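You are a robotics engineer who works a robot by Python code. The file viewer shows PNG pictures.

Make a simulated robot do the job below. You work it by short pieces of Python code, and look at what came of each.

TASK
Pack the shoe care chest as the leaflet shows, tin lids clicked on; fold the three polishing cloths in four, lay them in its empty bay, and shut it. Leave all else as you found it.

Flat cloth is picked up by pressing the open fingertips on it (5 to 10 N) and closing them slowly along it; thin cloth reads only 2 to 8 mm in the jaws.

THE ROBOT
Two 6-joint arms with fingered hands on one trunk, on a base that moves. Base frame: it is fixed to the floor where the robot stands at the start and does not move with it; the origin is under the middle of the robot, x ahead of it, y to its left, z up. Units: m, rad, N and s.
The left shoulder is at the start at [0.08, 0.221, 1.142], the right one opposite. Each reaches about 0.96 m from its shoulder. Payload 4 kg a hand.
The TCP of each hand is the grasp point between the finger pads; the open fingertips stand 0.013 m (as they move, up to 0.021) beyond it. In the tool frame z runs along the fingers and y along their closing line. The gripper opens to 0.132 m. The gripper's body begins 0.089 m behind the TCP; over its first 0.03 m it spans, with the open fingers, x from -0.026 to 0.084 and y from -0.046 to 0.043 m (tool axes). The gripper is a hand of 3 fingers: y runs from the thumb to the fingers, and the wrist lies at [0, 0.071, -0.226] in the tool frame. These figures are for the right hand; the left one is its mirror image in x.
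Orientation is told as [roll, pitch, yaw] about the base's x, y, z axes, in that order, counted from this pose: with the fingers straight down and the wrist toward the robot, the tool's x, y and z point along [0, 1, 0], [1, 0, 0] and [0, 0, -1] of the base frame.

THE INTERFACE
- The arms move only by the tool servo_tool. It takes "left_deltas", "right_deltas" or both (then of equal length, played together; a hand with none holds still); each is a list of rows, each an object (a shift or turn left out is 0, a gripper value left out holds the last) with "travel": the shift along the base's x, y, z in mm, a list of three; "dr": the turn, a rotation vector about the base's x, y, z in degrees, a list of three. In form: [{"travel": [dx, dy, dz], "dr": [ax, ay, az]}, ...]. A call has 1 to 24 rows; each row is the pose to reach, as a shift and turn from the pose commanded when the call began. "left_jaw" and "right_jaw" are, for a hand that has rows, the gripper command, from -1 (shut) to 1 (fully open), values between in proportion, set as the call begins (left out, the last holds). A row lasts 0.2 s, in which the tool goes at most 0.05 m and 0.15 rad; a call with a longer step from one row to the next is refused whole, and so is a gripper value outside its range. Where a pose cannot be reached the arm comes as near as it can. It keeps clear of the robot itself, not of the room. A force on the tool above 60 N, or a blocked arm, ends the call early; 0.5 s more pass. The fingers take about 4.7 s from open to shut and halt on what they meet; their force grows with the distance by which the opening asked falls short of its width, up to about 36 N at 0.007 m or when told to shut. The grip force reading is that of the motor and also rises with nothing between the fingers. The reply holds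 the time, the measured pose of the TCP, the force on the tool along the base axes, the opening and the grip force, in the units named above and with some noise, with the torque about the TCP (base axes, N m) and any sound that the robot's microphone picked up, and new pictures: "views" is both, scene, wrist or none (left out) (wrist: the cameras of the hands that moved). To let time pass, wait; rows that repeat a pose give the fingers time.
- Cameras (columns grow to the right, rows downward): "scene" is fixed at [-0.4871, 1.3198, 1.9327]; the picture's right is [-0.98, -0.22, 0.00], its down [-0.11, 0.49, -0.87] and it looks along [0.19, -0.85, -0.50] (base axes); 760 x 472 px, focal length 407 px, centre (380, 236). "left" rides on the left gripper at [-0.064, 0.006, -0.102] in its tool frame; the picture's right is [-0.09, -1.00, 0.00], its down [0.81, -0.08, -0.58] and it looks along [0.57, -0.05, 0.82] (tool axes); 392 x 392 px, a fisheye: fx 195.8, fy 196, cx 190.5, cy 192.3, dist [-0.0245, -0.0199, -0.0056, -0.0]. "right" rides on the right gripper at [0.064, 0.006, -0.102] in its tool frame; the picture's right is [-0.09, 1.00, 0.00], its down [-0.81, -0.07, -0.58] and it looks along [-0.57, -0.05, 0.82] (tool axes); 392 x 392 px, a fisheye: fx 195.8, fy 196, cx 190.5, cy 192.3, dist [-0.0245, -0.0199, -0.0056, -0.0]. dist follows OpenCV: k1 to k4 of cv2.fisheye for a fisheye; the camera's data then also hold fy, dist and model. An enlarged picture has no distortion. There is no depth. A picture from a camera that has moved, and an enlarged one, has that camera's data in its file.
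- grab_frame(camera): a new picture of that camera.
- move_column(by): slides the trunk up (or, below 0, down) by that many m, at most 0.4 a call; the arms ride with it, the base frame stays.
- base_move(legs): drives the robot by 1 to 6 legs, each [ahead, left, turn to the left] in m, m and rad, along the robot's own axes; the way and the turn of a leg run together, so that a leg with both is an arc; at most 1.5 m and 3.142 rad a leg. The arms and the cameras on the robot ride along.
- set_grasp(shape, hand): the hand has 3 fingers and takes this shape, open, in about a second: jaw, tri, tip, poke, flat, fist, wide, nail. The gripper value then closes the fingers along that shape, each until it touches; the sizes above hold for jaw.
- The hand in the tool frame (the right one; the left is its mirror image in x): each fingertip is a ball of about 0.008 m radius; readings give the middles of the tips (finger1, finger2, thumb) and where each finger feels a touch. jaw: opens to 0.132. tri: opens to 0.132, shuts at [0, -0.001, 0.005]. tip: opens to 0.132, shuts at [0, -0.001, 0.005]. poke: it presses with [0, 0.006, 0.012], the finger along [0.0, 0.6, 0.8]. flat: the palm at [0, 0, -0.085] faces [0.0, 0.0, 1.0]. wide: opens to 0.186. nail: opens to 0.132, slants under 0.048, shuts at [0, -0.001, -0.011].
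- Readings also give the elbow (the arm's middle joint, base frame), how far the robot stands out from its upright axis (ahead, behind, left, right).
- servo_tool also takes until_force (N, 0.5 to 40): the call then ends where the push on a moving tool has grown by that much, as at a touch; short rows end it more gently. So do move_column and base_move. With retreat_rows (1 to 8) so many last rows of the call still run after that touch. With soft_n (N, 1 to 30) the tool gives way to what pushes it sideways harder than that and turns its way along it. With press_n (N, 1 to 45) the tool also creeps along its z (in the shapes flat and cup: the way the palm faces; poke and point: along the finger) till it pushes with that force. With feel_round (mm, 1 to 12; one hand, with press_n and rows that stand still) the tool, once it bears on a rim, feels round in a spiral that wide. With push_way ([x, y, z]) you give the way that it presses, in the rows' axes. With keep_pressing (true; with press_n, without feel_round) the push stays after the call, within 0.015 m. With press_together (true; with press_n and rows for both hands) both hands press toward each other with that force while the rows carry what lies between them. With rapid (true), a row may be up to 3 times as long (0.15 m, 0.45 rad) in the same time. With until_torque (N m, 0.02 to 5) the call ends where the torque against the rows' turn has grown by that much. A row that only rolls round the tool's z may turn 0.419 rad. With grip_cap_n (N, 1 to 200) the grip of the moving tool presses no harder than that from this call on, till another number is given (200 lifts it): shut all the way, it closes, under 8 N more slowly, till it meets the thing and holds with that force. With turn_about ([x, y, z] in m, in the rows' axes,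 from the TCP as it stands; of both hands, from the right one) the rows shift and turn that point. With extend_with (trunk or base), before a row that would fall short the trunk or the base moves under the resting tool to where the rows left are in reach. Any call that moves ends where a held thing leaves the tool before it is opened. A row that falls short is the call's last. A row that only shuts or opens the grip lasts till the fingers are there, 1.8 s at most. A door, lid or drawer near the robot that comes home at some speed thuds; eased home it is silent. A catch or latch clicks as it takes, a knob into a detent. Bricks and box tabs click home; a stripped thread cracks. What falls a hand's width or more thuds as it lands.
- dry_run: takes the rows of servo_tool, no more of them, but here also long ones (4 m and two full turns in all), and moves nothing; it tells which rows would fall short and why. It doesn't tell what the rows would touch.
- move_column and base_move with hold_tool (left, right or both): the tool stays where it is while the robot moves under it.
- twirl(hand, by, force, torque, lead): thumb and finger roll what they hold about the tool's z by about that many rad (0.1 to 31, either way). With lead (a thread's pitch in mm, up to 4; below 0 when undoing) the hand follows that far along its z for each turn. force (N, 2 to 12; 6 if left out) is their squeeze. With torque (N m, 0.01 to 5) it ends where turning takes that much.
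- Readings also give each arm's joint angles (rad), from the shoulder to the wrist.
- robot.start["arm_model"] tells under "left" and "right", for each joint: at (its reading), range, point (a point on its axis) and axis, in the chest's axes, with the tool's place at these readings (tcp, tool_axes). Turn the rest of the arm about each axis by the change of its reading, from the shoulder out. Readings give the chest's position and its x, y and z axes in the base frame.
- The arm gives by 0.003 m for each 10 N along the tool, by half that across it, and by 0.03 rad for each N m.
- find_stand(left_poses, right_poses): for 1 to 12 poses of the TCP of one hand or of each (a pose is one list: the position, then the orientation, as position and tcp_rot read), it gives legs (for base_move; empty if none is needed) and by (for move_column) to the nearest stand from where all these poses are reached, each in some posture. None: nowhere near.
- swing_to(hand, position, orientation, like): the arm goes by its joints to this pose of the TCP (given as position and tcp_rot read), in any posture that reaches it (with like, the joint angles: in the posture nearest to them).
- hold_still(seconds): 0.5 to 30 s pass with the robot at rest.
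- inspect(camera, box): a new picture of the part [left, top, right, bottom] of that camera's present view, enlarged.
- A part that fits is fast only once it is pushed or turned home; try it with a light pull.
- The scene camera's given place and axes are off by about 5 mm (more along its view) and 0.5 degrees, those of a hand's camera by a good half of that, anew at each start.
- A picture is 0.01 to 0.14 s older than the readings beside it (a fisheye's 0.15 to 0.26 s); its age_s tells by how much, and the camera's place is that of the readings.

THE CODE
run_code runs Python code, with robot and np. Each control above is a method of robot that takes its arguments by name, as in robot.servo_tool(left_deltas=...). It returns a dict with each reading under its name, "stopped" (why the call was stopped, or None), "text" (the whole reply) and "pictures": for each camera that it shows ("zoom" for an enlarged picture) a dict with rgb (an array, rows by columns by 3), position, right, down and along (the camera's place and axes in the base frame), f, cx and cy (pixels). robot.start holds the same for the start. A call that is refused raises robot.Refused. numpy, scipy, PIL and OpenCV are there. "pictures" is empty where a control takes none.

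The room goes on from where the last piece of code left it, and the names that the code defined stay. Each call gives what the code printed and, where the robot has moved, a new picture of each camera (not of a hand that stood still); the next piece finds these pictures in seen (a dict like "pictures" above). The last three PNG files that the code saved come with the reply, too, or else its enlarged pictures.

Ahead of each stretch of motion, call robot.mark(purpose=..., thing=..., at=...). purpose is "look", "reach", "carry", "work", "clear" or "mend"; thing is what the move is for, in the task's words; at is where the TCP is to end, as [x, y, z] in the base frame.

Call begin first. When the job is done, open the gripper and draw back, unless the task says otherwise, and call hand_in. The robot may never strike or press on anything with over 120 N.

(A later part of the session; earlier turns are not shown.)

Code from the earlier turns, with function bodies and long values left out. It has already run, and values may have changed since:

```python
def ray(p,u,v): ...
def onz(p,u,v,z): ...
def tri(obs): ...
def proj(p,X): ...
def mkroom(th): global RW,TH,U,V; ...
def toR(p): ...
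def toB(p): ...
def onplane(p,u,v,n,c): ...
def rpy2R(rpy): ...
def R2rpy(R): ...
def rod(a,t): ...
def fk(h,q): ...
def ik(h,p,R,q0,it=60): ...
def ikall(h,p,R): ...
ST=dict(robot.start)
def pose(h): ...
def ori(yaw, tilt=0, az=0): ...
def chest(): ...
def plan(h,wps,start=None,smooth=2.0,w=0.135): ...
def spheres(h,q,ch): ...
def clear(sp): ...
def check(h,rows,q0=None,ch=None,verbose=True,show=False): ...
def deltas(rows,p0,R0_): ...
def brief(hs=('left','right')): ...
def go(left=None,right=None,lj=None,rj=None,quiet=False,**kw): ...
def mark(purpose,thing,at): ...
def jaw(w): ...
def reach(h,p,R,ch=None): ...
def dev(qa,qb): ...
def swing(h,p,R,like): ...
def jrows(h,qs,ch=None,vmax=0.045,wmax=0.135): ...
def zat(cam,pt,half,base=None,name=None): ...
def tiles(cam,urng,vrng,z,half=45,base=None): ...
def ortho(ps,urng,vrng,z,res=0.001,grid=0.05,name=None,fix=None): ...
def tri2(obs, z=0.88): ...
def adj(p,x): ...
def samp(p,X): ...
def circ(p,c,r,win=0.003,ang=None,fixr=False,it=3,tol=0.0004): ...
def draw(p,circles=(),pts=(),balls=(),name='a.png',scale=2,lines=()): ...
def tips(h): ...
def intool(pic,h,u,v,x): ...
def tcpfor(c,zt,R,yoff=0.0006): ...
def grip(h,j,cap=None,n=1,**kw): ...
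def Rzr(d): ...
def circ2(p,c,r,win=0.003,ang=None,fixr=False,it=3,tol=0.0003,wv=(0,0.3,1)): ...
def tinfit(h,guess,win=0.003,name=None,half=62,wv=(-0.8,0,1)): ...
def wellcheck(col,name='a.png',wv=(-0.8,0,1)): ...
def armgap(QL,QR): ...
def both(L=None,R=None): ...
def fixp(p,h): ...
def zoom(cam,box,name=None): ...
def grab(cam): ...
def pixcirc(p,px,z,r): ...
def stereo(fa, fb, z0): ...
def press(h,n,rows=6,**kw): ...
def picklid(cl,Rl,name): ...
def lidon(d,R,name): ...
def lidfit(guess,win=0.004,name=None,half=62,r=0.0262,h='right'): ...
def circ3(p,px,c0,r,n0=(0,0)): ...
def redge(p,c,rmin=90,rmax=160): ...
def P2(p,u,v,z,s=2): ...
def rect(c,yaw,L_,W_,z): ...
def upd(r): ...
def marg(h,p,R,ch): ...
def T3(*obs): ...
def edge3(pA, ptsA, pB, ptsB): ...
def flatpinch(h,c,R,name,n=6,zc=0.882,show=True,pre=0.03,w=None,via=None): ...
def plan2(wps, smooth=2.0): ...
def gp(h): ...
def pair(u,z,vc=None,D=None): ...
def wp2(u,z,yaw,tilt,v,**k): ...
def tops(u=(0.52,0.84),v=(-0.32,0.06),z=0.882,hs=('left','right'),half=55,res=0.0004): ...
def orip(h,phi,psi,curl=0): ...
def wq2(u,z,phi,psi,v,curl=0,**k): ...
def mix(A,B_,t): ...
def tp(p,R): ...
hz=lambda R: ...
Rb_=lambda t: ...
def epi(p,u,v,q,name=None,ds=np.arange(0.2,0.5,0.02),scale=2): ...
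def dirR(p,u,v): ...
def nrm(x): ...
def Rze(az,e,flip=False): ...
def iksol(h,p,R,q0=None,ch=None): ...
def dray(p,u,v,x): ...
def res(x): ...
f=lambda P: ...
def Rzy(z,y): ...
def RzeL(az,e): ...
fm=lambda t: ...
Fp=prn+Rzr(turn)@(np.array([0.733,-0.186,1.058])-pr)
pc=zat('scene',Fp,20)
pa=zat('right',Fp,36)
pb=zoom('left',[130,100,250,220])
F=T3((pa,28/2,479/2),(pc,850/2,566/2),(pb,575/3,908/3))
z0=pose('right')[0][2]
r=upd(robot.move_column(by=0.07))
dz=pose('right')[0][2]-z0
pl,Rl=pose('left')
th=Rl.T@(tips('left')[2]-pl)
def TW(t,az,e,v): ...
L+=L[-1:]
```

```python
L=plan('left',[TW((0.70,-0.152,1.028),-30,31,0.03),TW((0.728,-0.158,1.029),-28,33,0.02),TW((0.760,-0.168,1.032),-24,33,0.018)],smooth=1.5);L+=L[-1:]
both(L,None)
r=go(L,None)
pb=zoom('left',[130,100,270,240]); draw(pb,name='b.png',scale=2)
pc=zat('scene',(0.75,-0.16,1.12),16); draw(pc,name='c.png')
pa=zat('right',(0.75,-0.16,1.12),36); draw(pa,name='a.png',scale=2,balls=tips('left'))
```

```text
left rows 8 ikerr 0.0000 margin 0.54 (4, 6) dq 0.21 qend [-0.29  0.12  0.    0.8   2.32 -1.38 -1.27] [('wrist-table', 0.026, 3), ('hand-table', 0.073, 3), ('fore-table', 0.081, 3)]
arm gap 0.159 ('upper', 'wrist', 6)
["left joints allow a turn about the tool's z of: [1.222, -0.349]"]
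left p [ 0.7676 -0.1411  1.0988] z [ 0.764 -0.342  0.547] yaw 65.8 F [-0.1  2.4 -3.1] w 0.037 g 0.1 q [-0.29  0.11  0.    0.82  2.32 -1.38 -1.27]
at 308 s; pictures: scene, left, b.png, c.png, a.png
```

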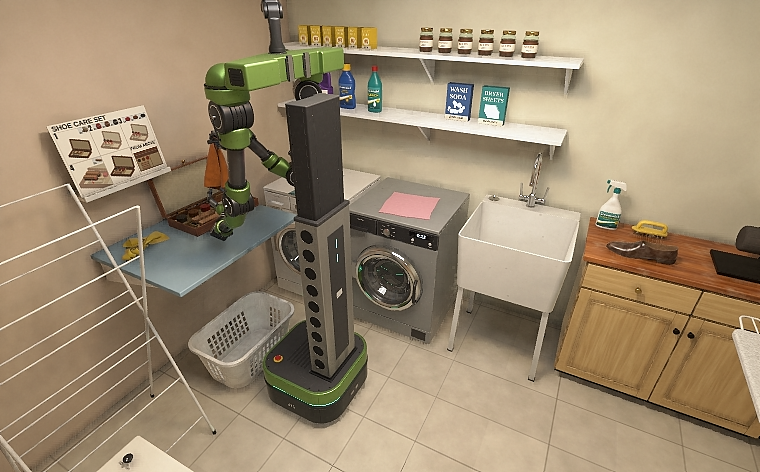

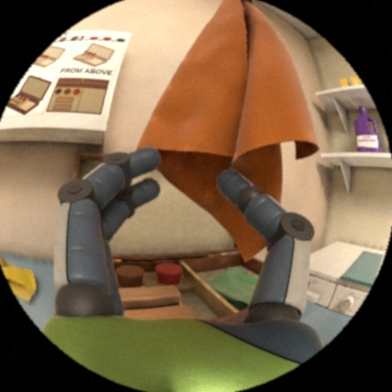

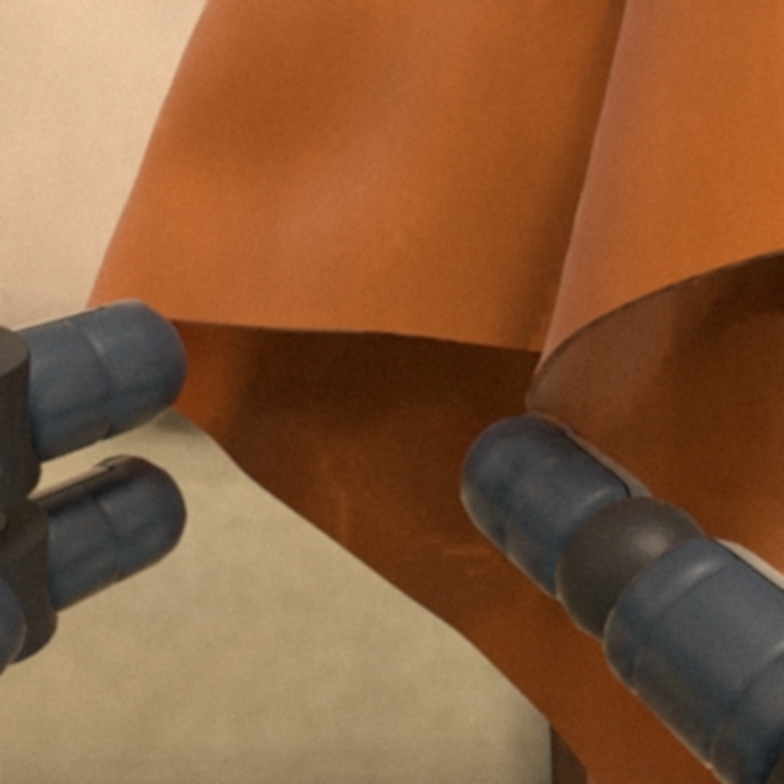

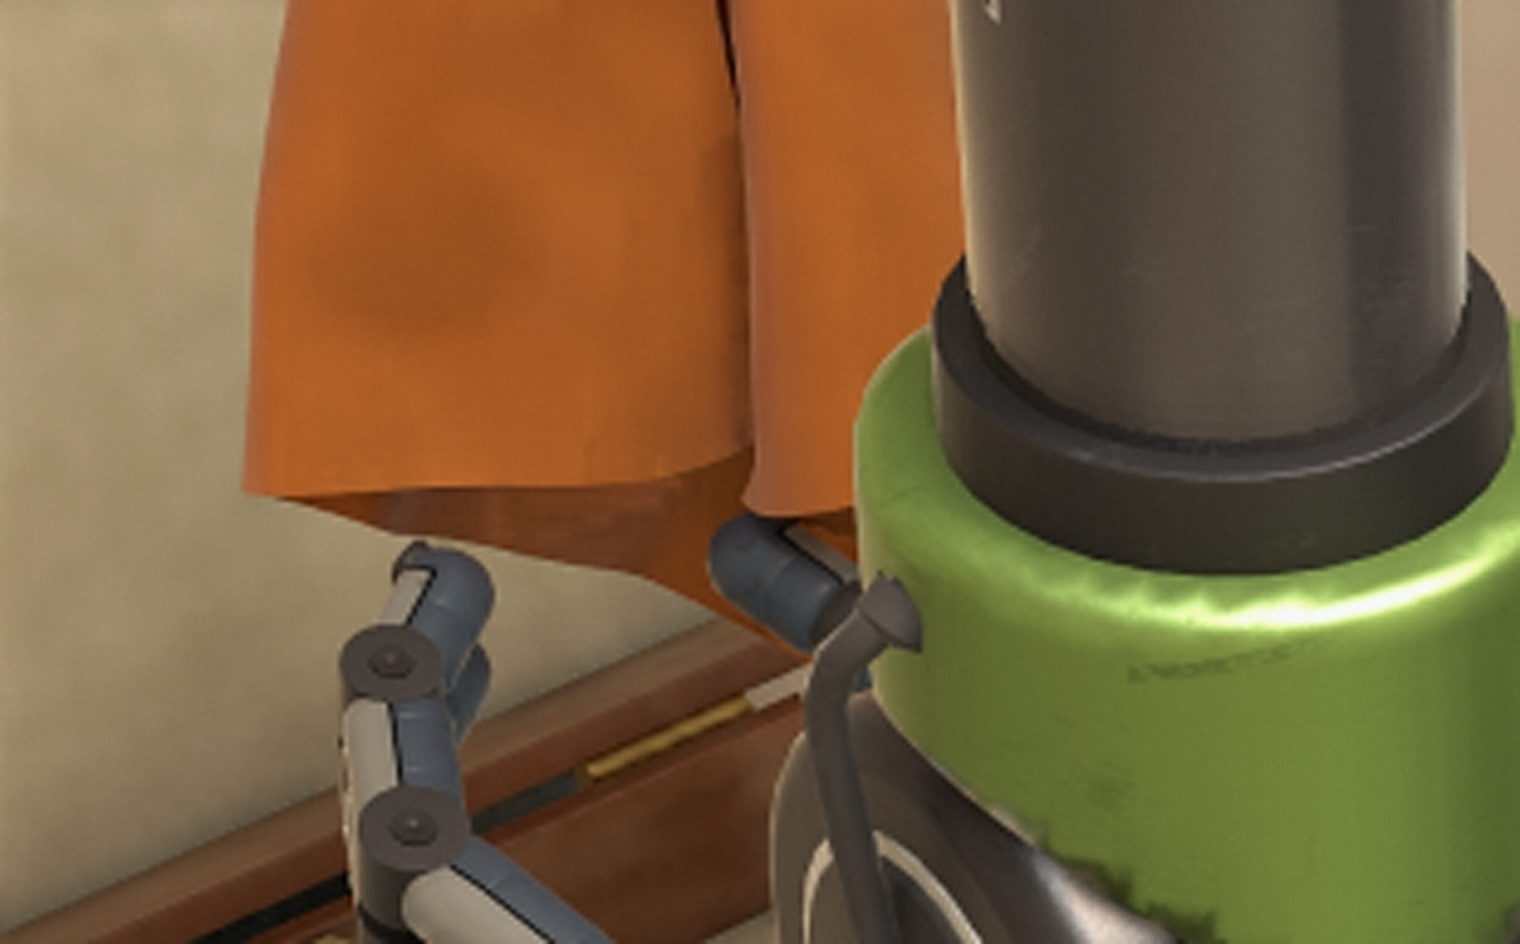

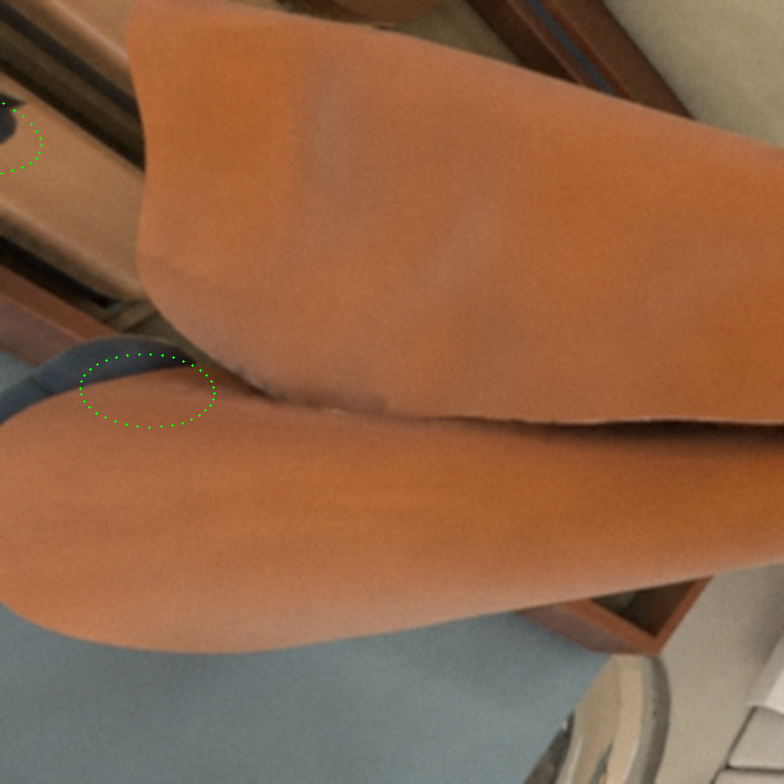

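```python
pb=zoom('left',[140,100,280,240]); draw(pb,name='b.png',scale=3)
pa=zat('right',(0.77,-0.16,1.12),36); draw(pa,name='a.png',scale=2,balls=tips('left'))
pc=zat('scene',(0.77,-0.16,1.12),16); draw(pc,name='c.png')
print(tips('left'))
```

```text
[array([ 0.7757, -0.1157,  1.1119]), array([ 0.7886, -0.1225,  1.0923]), array([ 0.7598, -0.1679,  1.1011])]
at 308 s; pictures: b.png, a.png, c.png
```

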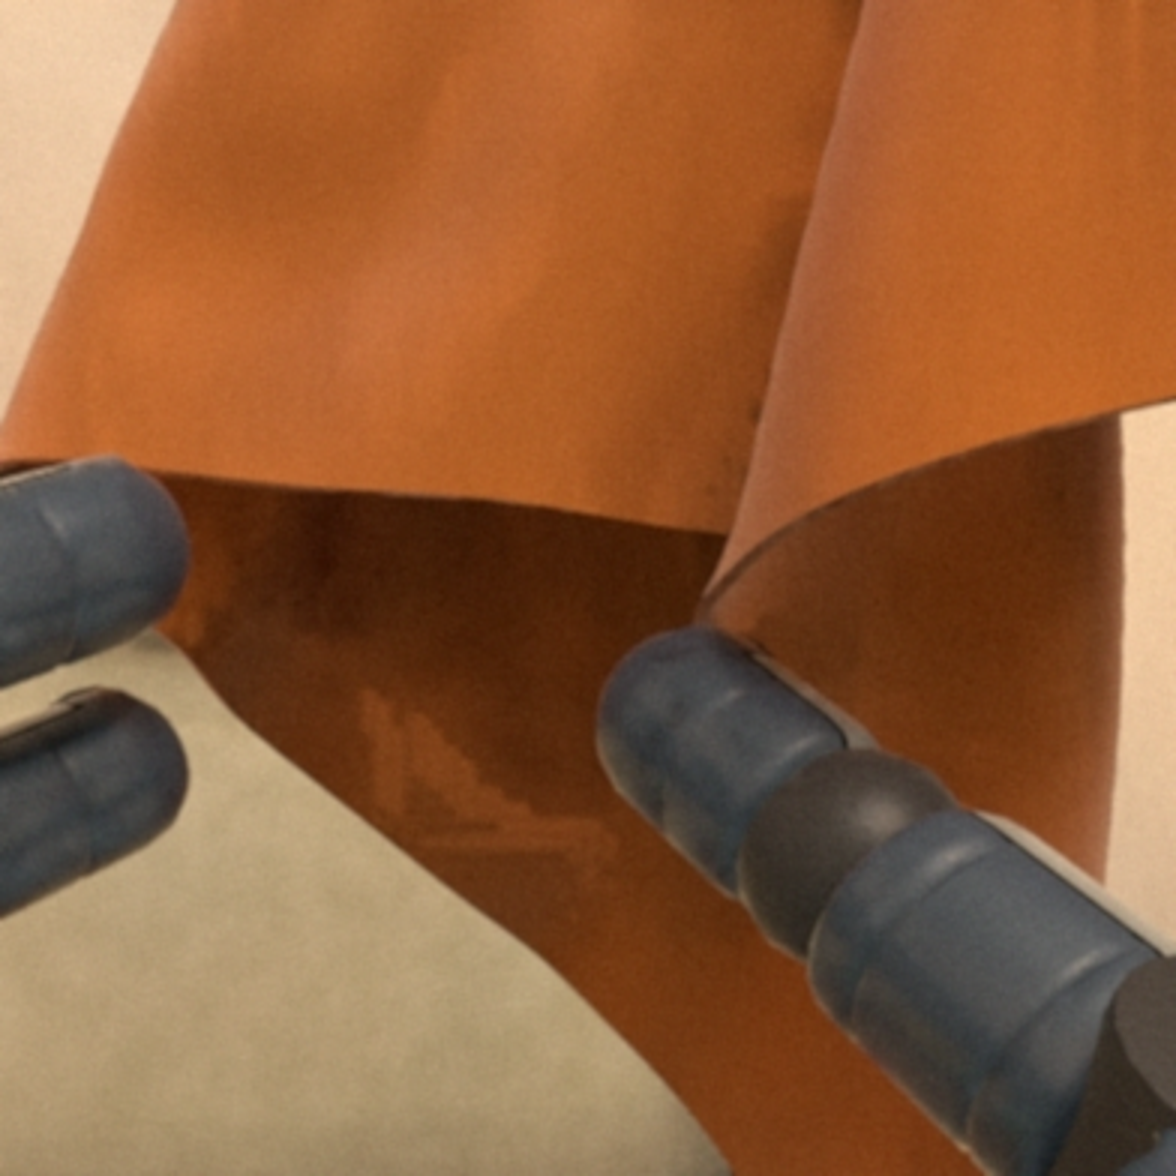

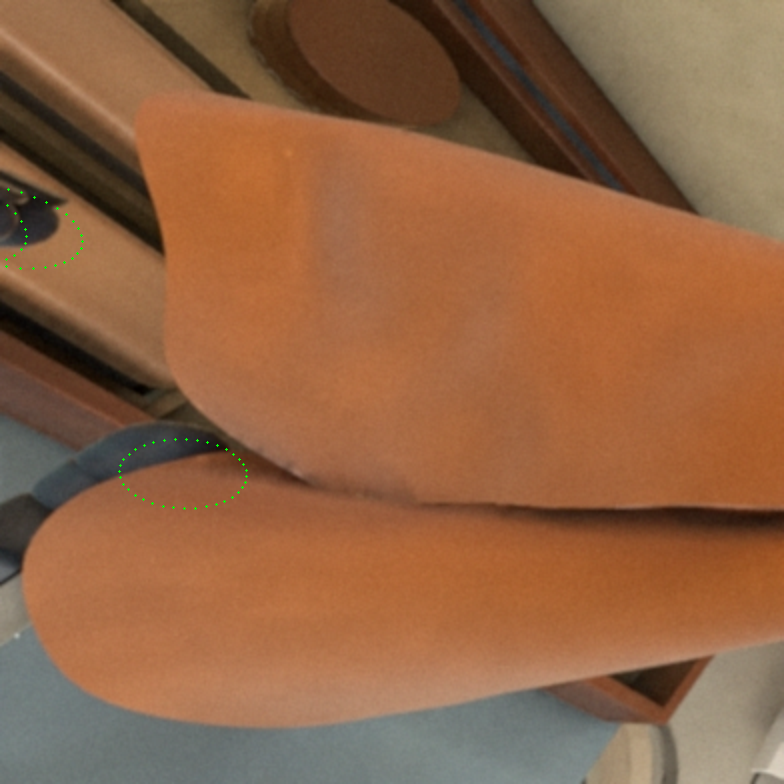

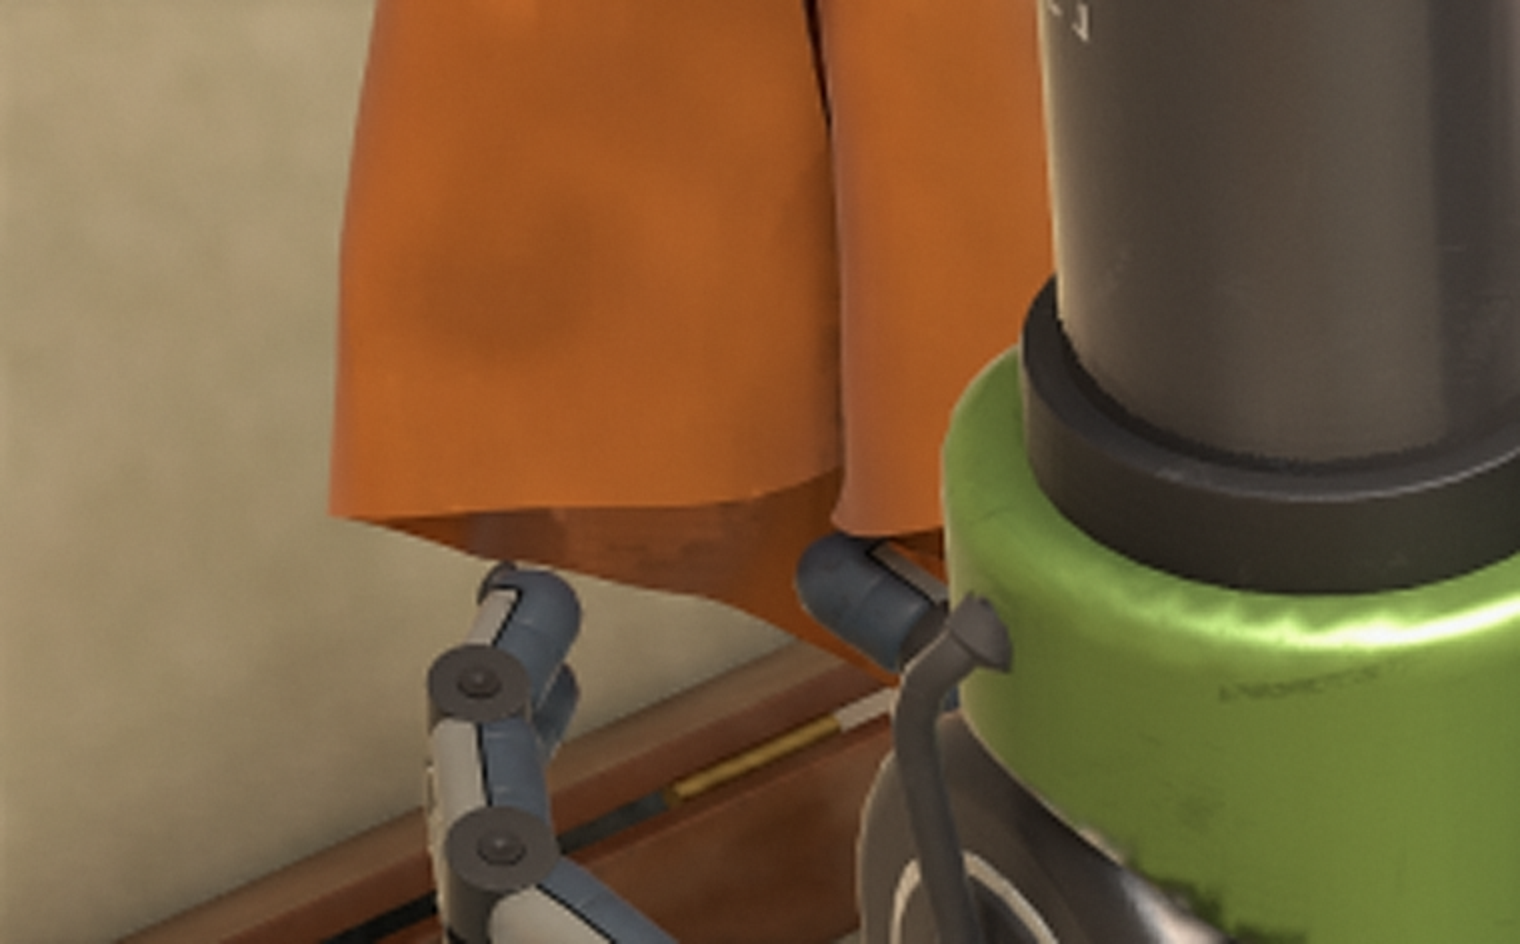

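```python
ra=np.array([(160,95),(137,120),(143,165),(160,220),(168,290),(167,350),(180,390),(225,435),(270,462),(310,482)])/2
print(edge3(pc,np.array([(335,513),(400,517),(500,510),(600,507),(680,505),(740,498),(790,483),(835,468)])/2,pa,ra).round(4))
print(edge3(pb,np.array([(30,460),(170,473),(300,486),(420,496),(500,501),(600,517),(720,535)])/3,pa,ra).round(4))
```

```text
[[ 0.8147 -0.1102  1.1223  0.0001]
 [ 0.805  -0.1149  1.1218  0.    ]
 [ 0.7946 -0.1265  1.1207  0.    ]
 [ 0.7832 -0.1372  1.1194  0.0001]
 [ 0.7735 -0.1452  1.1187  0.    ]
 [ 0.7679 -0.1529  1.1181  0.    ]
 [ 0.765  -0.1611  1.1183  0.0001]
 [ 0.7649 -0.1709  1.1174  0.    ]]
[[ 0.8034 -0.1158  1.1225  0.    ]
 [ 0.7935 -0.127   1.1216  0.0001]
 [ 0.7834 -0.1365  1.1205  0.    ]
 [ 0.7739 -0.1442  1.1196  0.    ]
 [ 0.7692 -0.1497  1.1194  0.0001]
 [ 0.7658 -0.1581  1.1188  0.0001]
 [ 0.7644 -0.1706  1.1188  0.    ]]
at 308 s; pictures: none, as the robot has not moved
```

```python
L=plan('left',[TW((0.762,-0.162,1.019),-24,30,0.008),TW((0.767,-0.155,1.021),-24,30,0.008)],smooth=1.2);L+=L[-1:]*2
both(L,None)
mark('mend','orange polishing cloth',L[-1][0])
r=go(L,None)
```

```text
left rows 7 ikerr 0.0000 margin 0.55 (4, 0) dq 0.02 qend [-0.25  0.11  0.    0.81  2.28 -1.37 -1.21] [('wrist-table', 0.027, 2), ('hand-table', 0.071, 2), ('fore-table', 0.081, 2)]
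arm gap 0.159 ('upper', 'wrist', 0)
["left joints allow a turn about the tool's z of: [1.222, -0.524]"]
left p [ 0.7744 -0.1282  1.0874] z [ 0.789 -0.355  0.501] yaw 65.8 F [ 0.2  2.  -3.1] w 0.037 g 0.2 q [-0.24  0.1   0.    0.83  2.27 -1.37 -1.21]
at 310 s; pictures: scene, left
```

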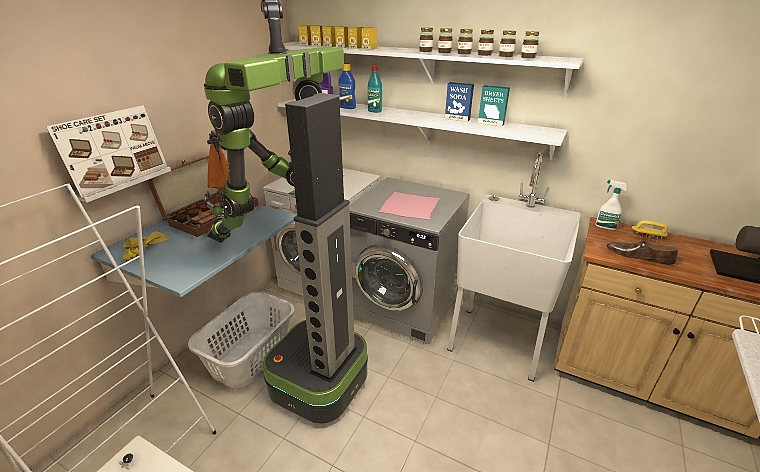

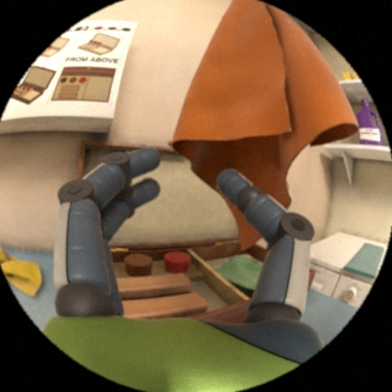

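```python
pb=zoom('left',[140,100,280,240]); draw(pb,name='b.png',scale=3)
pa=zat('right',(0.75,-0.16,1.12),36); draw(pa,name='a.png',scale=2,balls=tips('left'))
pc=zat('scene',(0.75,-0.16,1.12),16); draw(pc,name='c.png')
print(tips('left'))
```

```text
[array([ 0.7832, -0.1032,  1.1007]), array([ 0.7951, -0.1094,  1.0803]), array([ 0.7668, -0.1551,  1.0894])]
at 313 s; pictures: b.png, a.png, c.png
```

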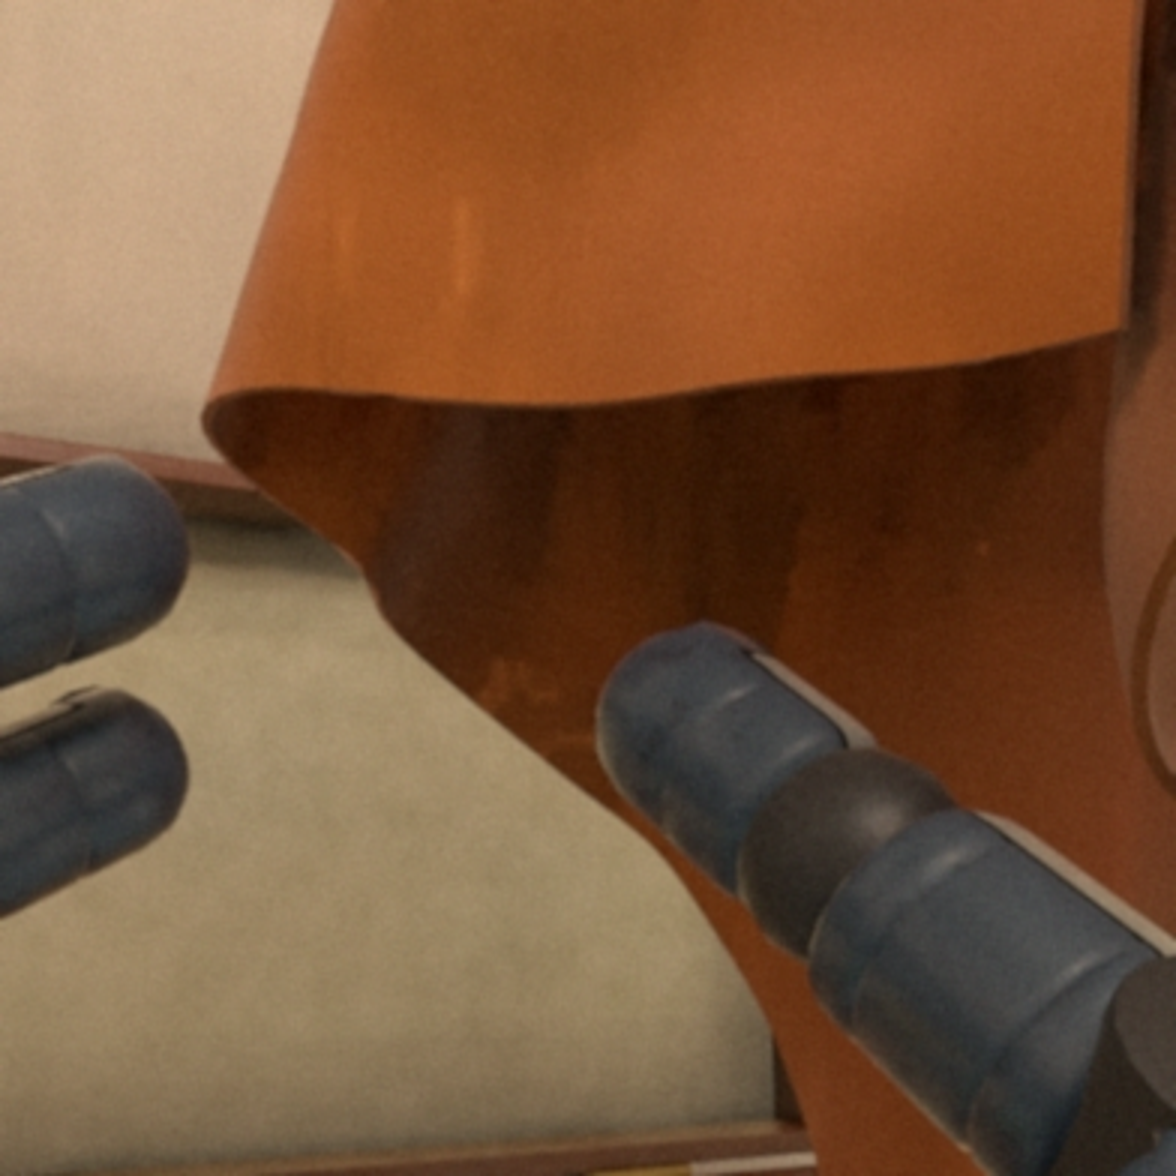

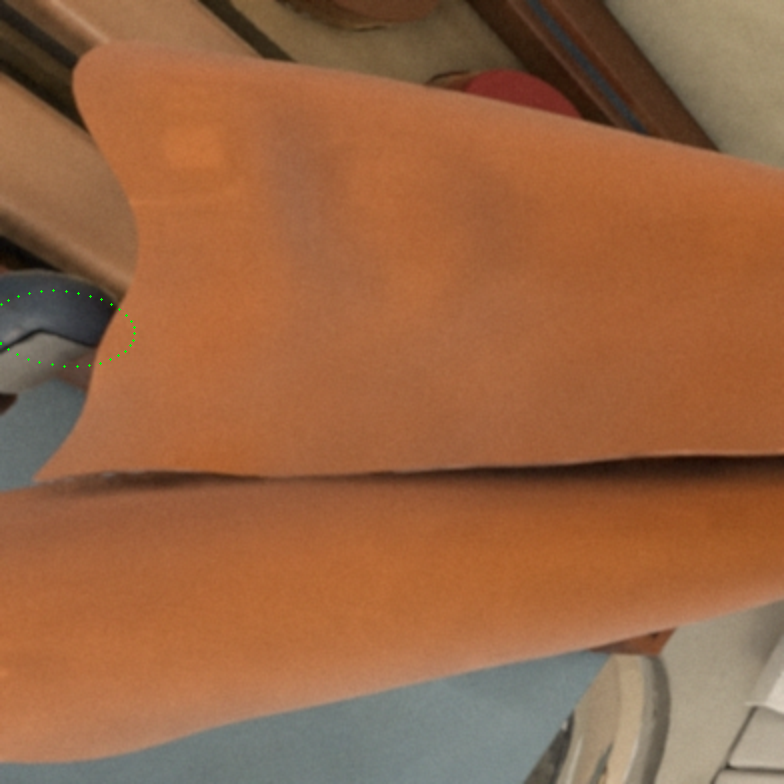

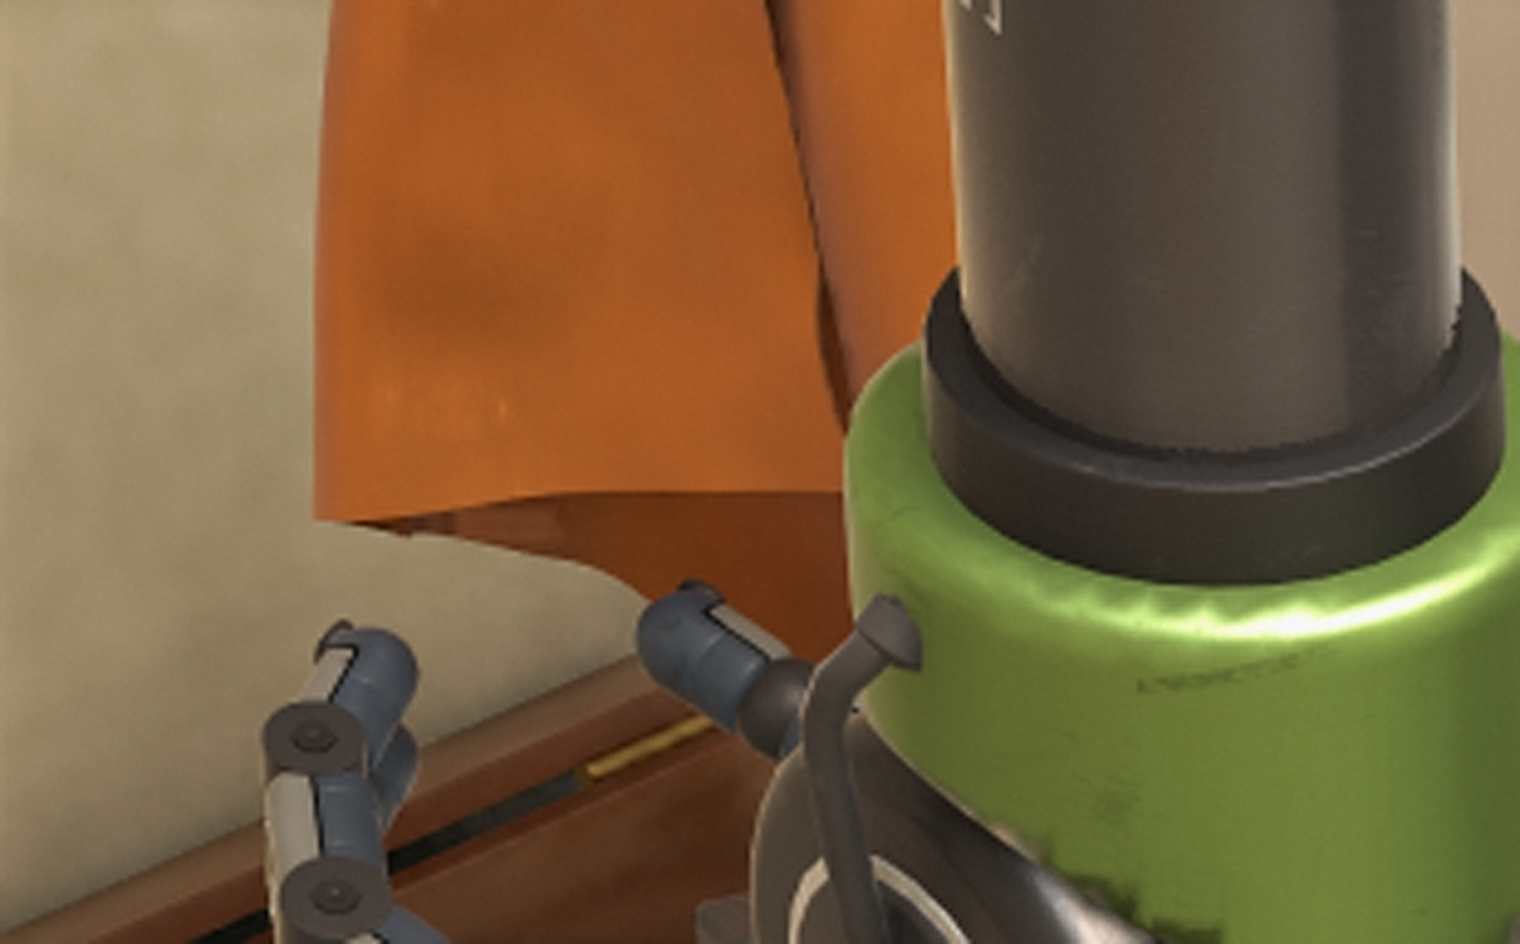

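```python
ra=np.array([(110,42),(73,75),(85,125),(110,165),(135,215),(137,265),(122,305),(98,355),(85,410),(62,447),(33,482)])/2
print(T3((pa,33/2,482/2),(pb,1123/3,328/3)))
print(edge3(pb,np.array([(260,390),(400,397),(560,406),(700,390),(820,376),(950,366),(1040,348),(1123,328)])/3,pa,ra).round(4))
# rim of the neighbouring fold, seen by the left camera
pb2=zoom('left',[220,100,380,260]); draw(pb2,name='b.png',scale=2)
```

```text
(array([ 0.7332, -0.1623,  1.1194]), [0.0018, 0.0018])
[[ 0.7951 -0.1213  1.1175  0.    ]
 [ 0.7873 -0.132   1.1174  0.0001]
 [ 0.7775 -0.1435  1.1171  0.    ]
 [ 0.766  -0.1499  1.1179  0.0001]
 [ 0.756  -0.154   1.1182  0.    ]
 [ 0.7474 -0.1589  1.1185  0.    ]
 [ 0.7412 -0.161   1.1191  0.    ]
 [ 0.7356 -0.1624  1.1198  0.    ]]
at 313 s; pictures: b.png
```

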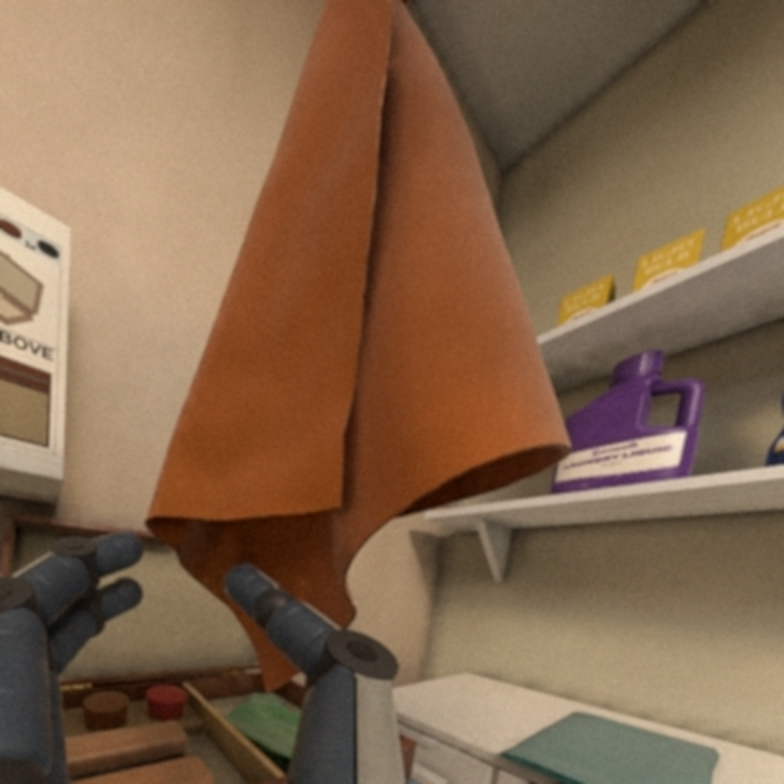

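```python
def TW0(t,az,e,v):
    R=RzeL(az,e);return (np.array(t)-R@th,R,v)
L=plan('left',[TW0((0.769,-0.164,1.101),-25,32,0.012),TW0((0.768,-0.163,1.122),-22,33,0.012),TW0((0.762,-0.160,1.140),-15,34,0.010)],smooth=1.2);L+=L[-1:]
both(L,None)
mark('reach','orange polishing cloth',L[-1][0])
r=go(L,None)
pb=zoom('left',[140,100,300,260]); draw(pb,name='b.png',scale=3)
pa=zat('right',(0.75,-0.16,1.12),36); draw(pa,name='a.png',scale=2,balls=tips('left'))
pc=zat('scene',(0.75,-0.16,1.13),16); draw(pc,name='c.png')
```

```text
left rows 8 ikerr 0.0000 margin 0.40 (4, 6) dq 0.07 qend [-0.36 -0.02  0.    1.1   2.46 -1.14 -1.31] [('wrist-table', 0.029, 0), ('hand-table', 0.074, 0), ('fore-table', 0.083, 0)]
arm gap 0.158 ('upper', 'wrist', 1)
["left joints allow a turn about the tool's z of: [1.047, -1.047]"]
left p [ 0.7659 -0.1319  1.1384] z [ 0.803 -0.217  0.555] yaw 74.9 F [ 0.5  2.  -3.5] w 0.037 g 0.1 q [-0.36 -0.03  0.    1.12  2.45 -1.13 -1.3 ]
at 316 s; pictures: scene, left, b.png, a.png, c.png
```

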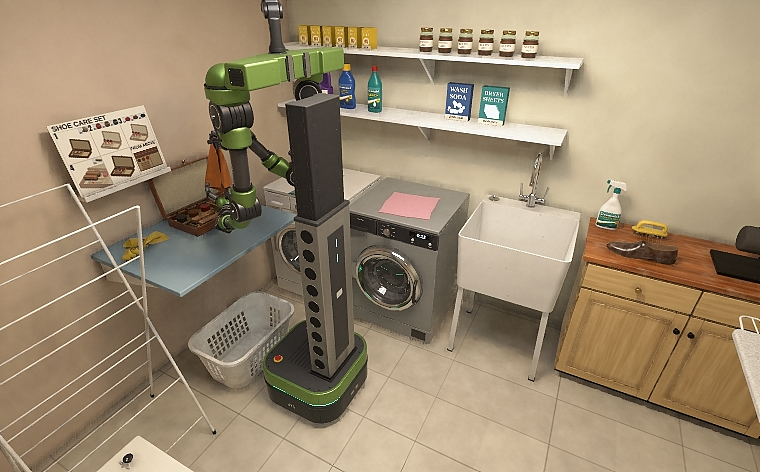

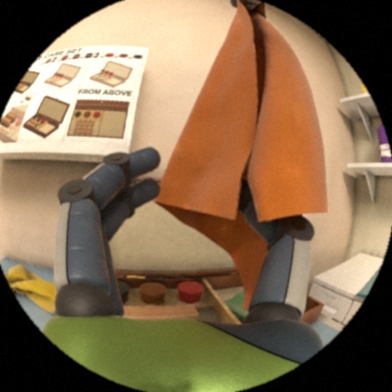

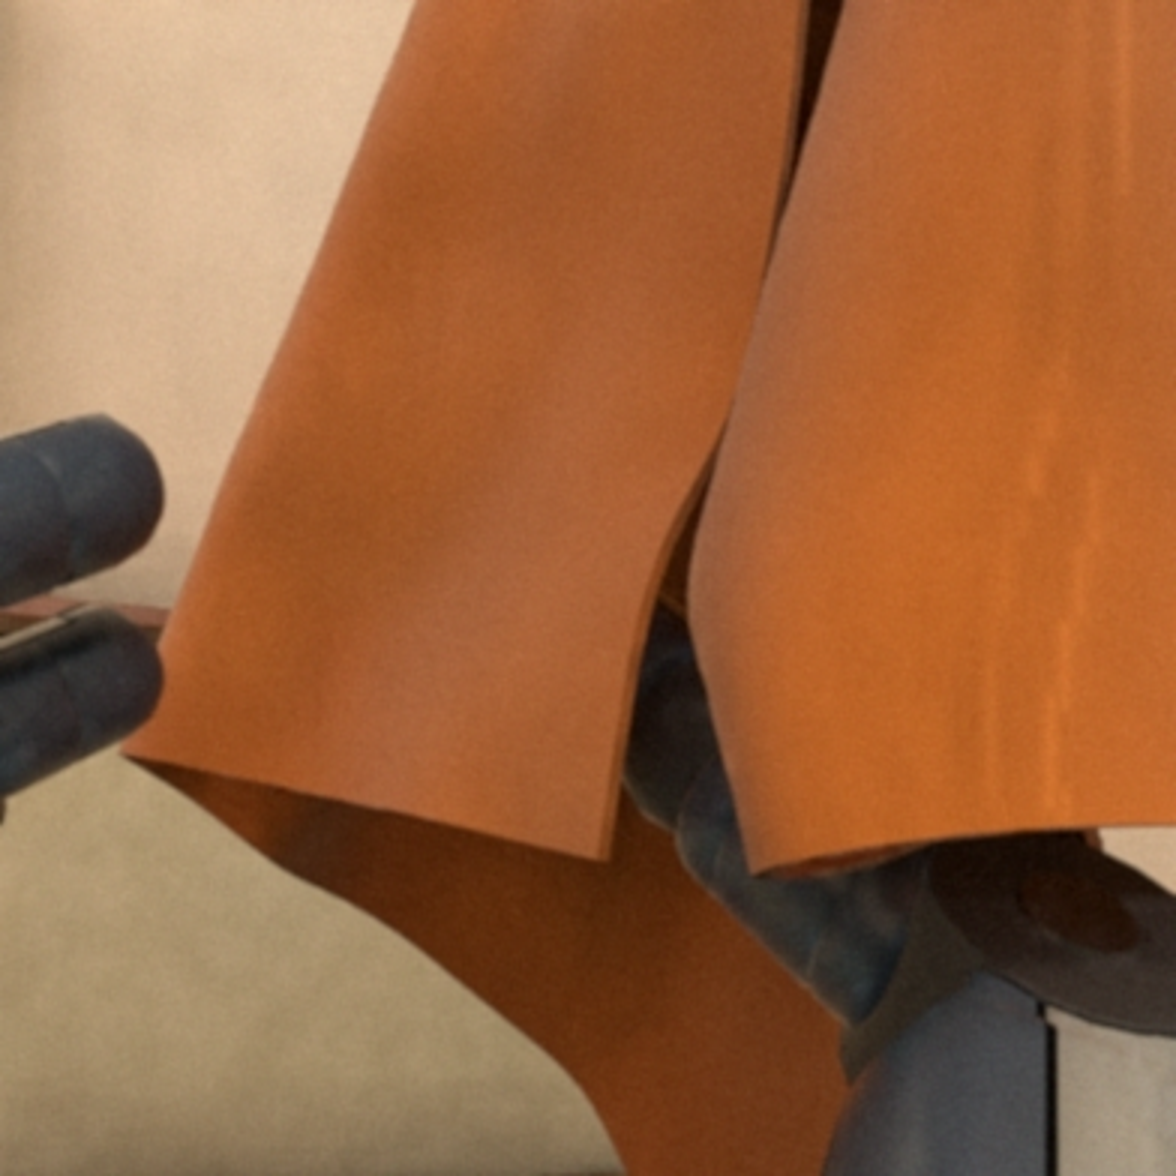

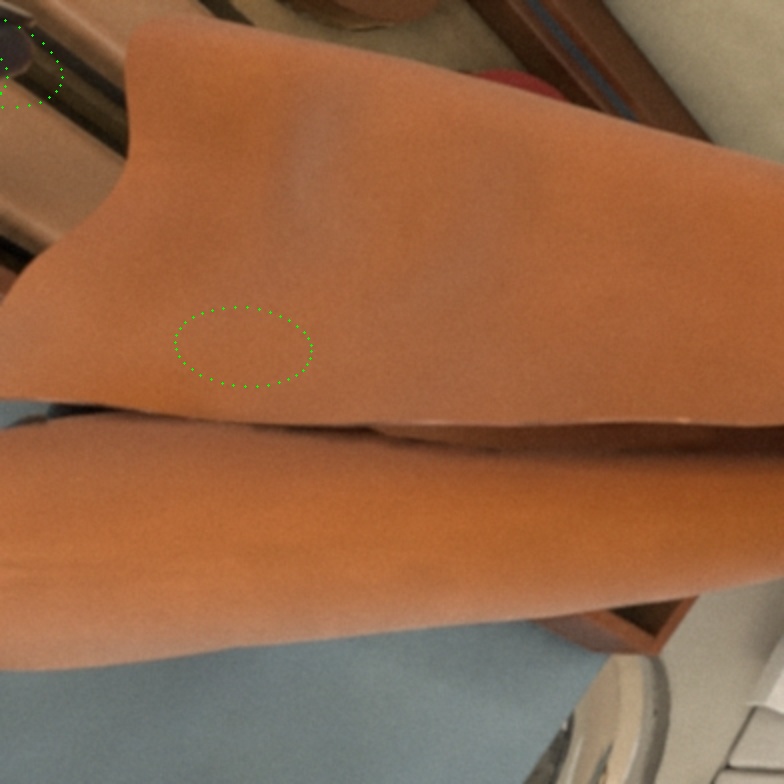

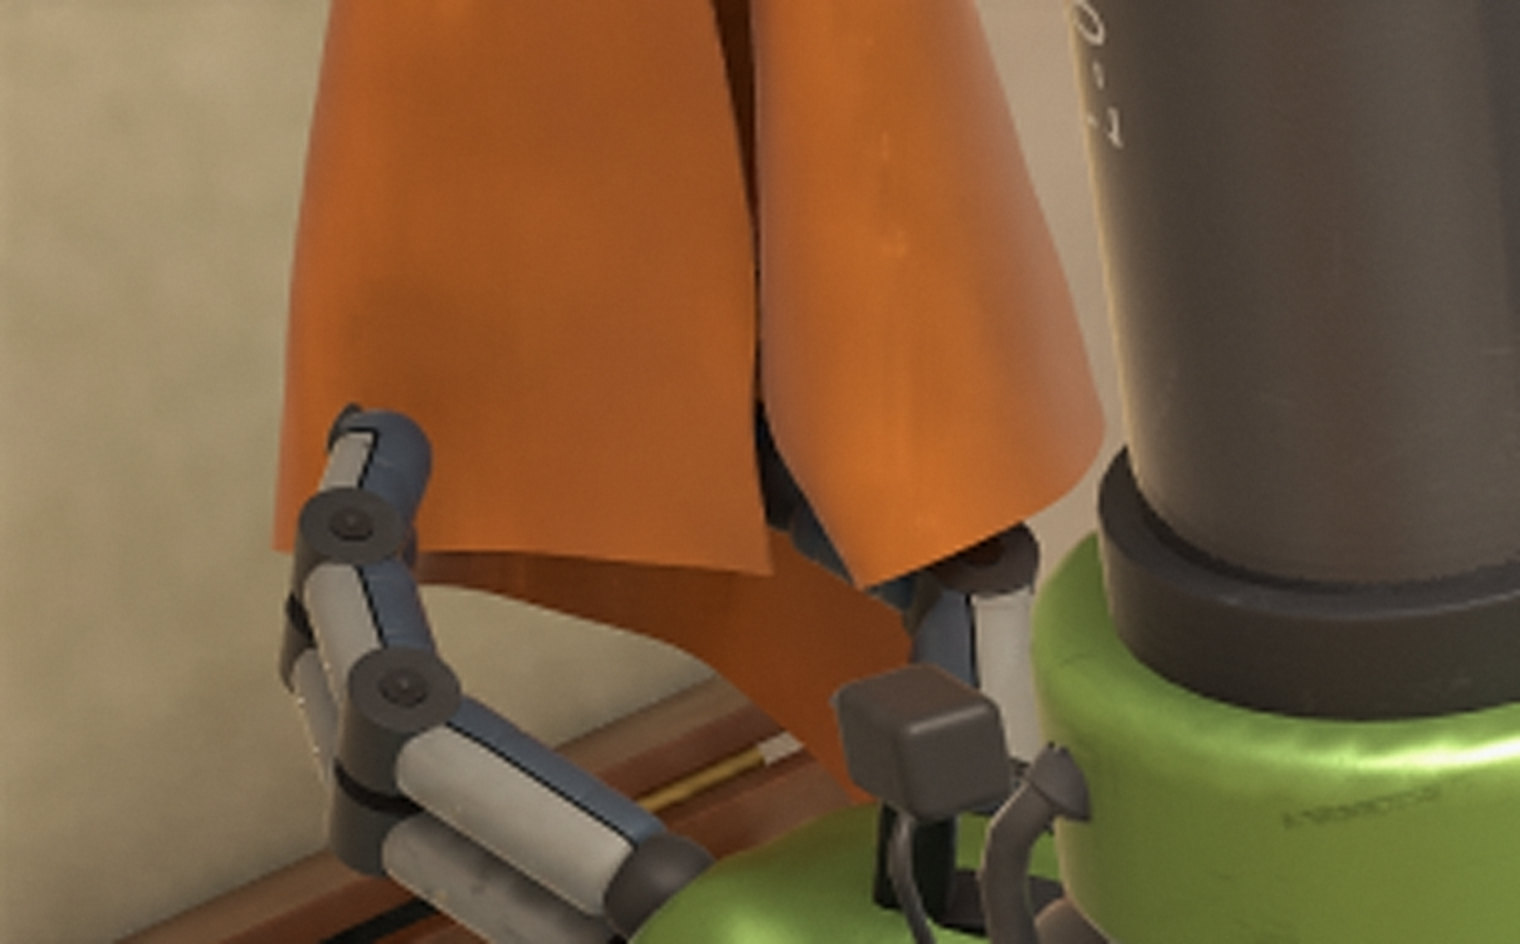

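```python
pa=zat('right',(0.735,-0.15,1.12),30); draw(pa,name='a.png',scale=2,balls=tips('left'))
F=T3((pb,608/3,860/3),(pc,772/2,573/2));print(F);pl,Rl=pose('left');print(Rl.T@(F[0]-pl),tips('left'))
```

```text
(array([ 0.7321, -0.1436,  1.1216]), [0.0005, 0.0005])
[-0.0025 -0.0201 -0.0339] [array([ 0.7698, -0.1055,  1.1515]), array([ 0.7838, -0.1102,  1.132 ]), array([ 0.7624, -0.1596,  1.1407])]
at 317 s; pictures: a.png
```

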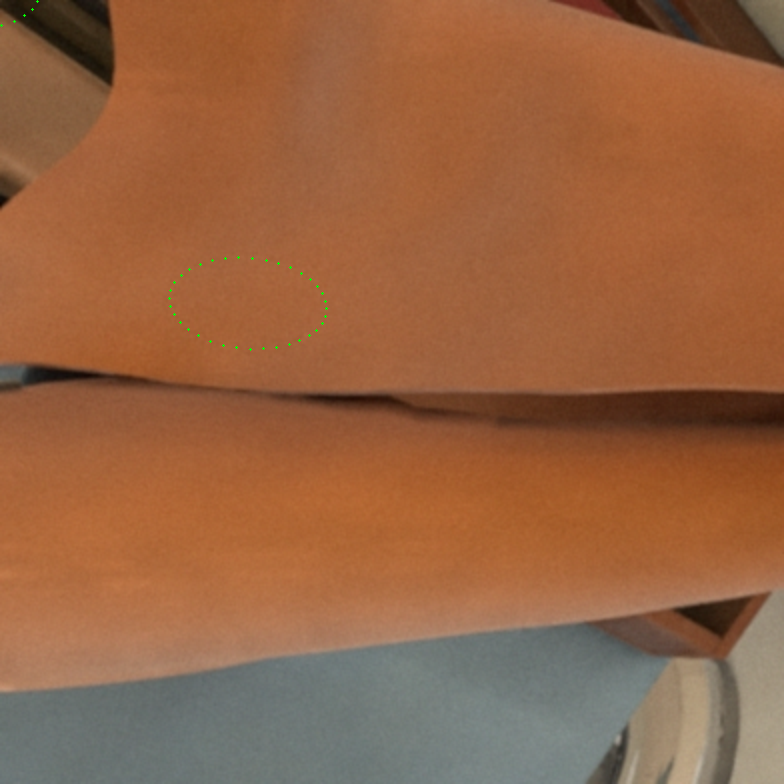

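```python
mark('work','orange polishing cloth',pose('left')[0])
r=grip('left',-1,30,n=2)
pb=zoom('left',[130,110,290,270]); draw(pb,name='b.png',scale=2)
pc=zat('scene',(0.76,-0.14,1.13),16); draw(pc,name='c.png')
```

```text
None [] t 319.9 tips [[-0.0119, 0.0036, 0.0053], [0.0123, 0.0008, 0.0053], [-0.0007, -0.007, 0.0041]]
left p [ 0.7659 -0.1317  1.1382] z [ 0.804 -0.217  0.553] yaw 74.9 F [ 0.4  2.2 -3.3] w 0.0 g 30.7 q [-0.36 -0.03  0.    1.12  2.45 -1.13 -1.3 ]
at 321 s; pictures: scene, left, b.png, c.png
```

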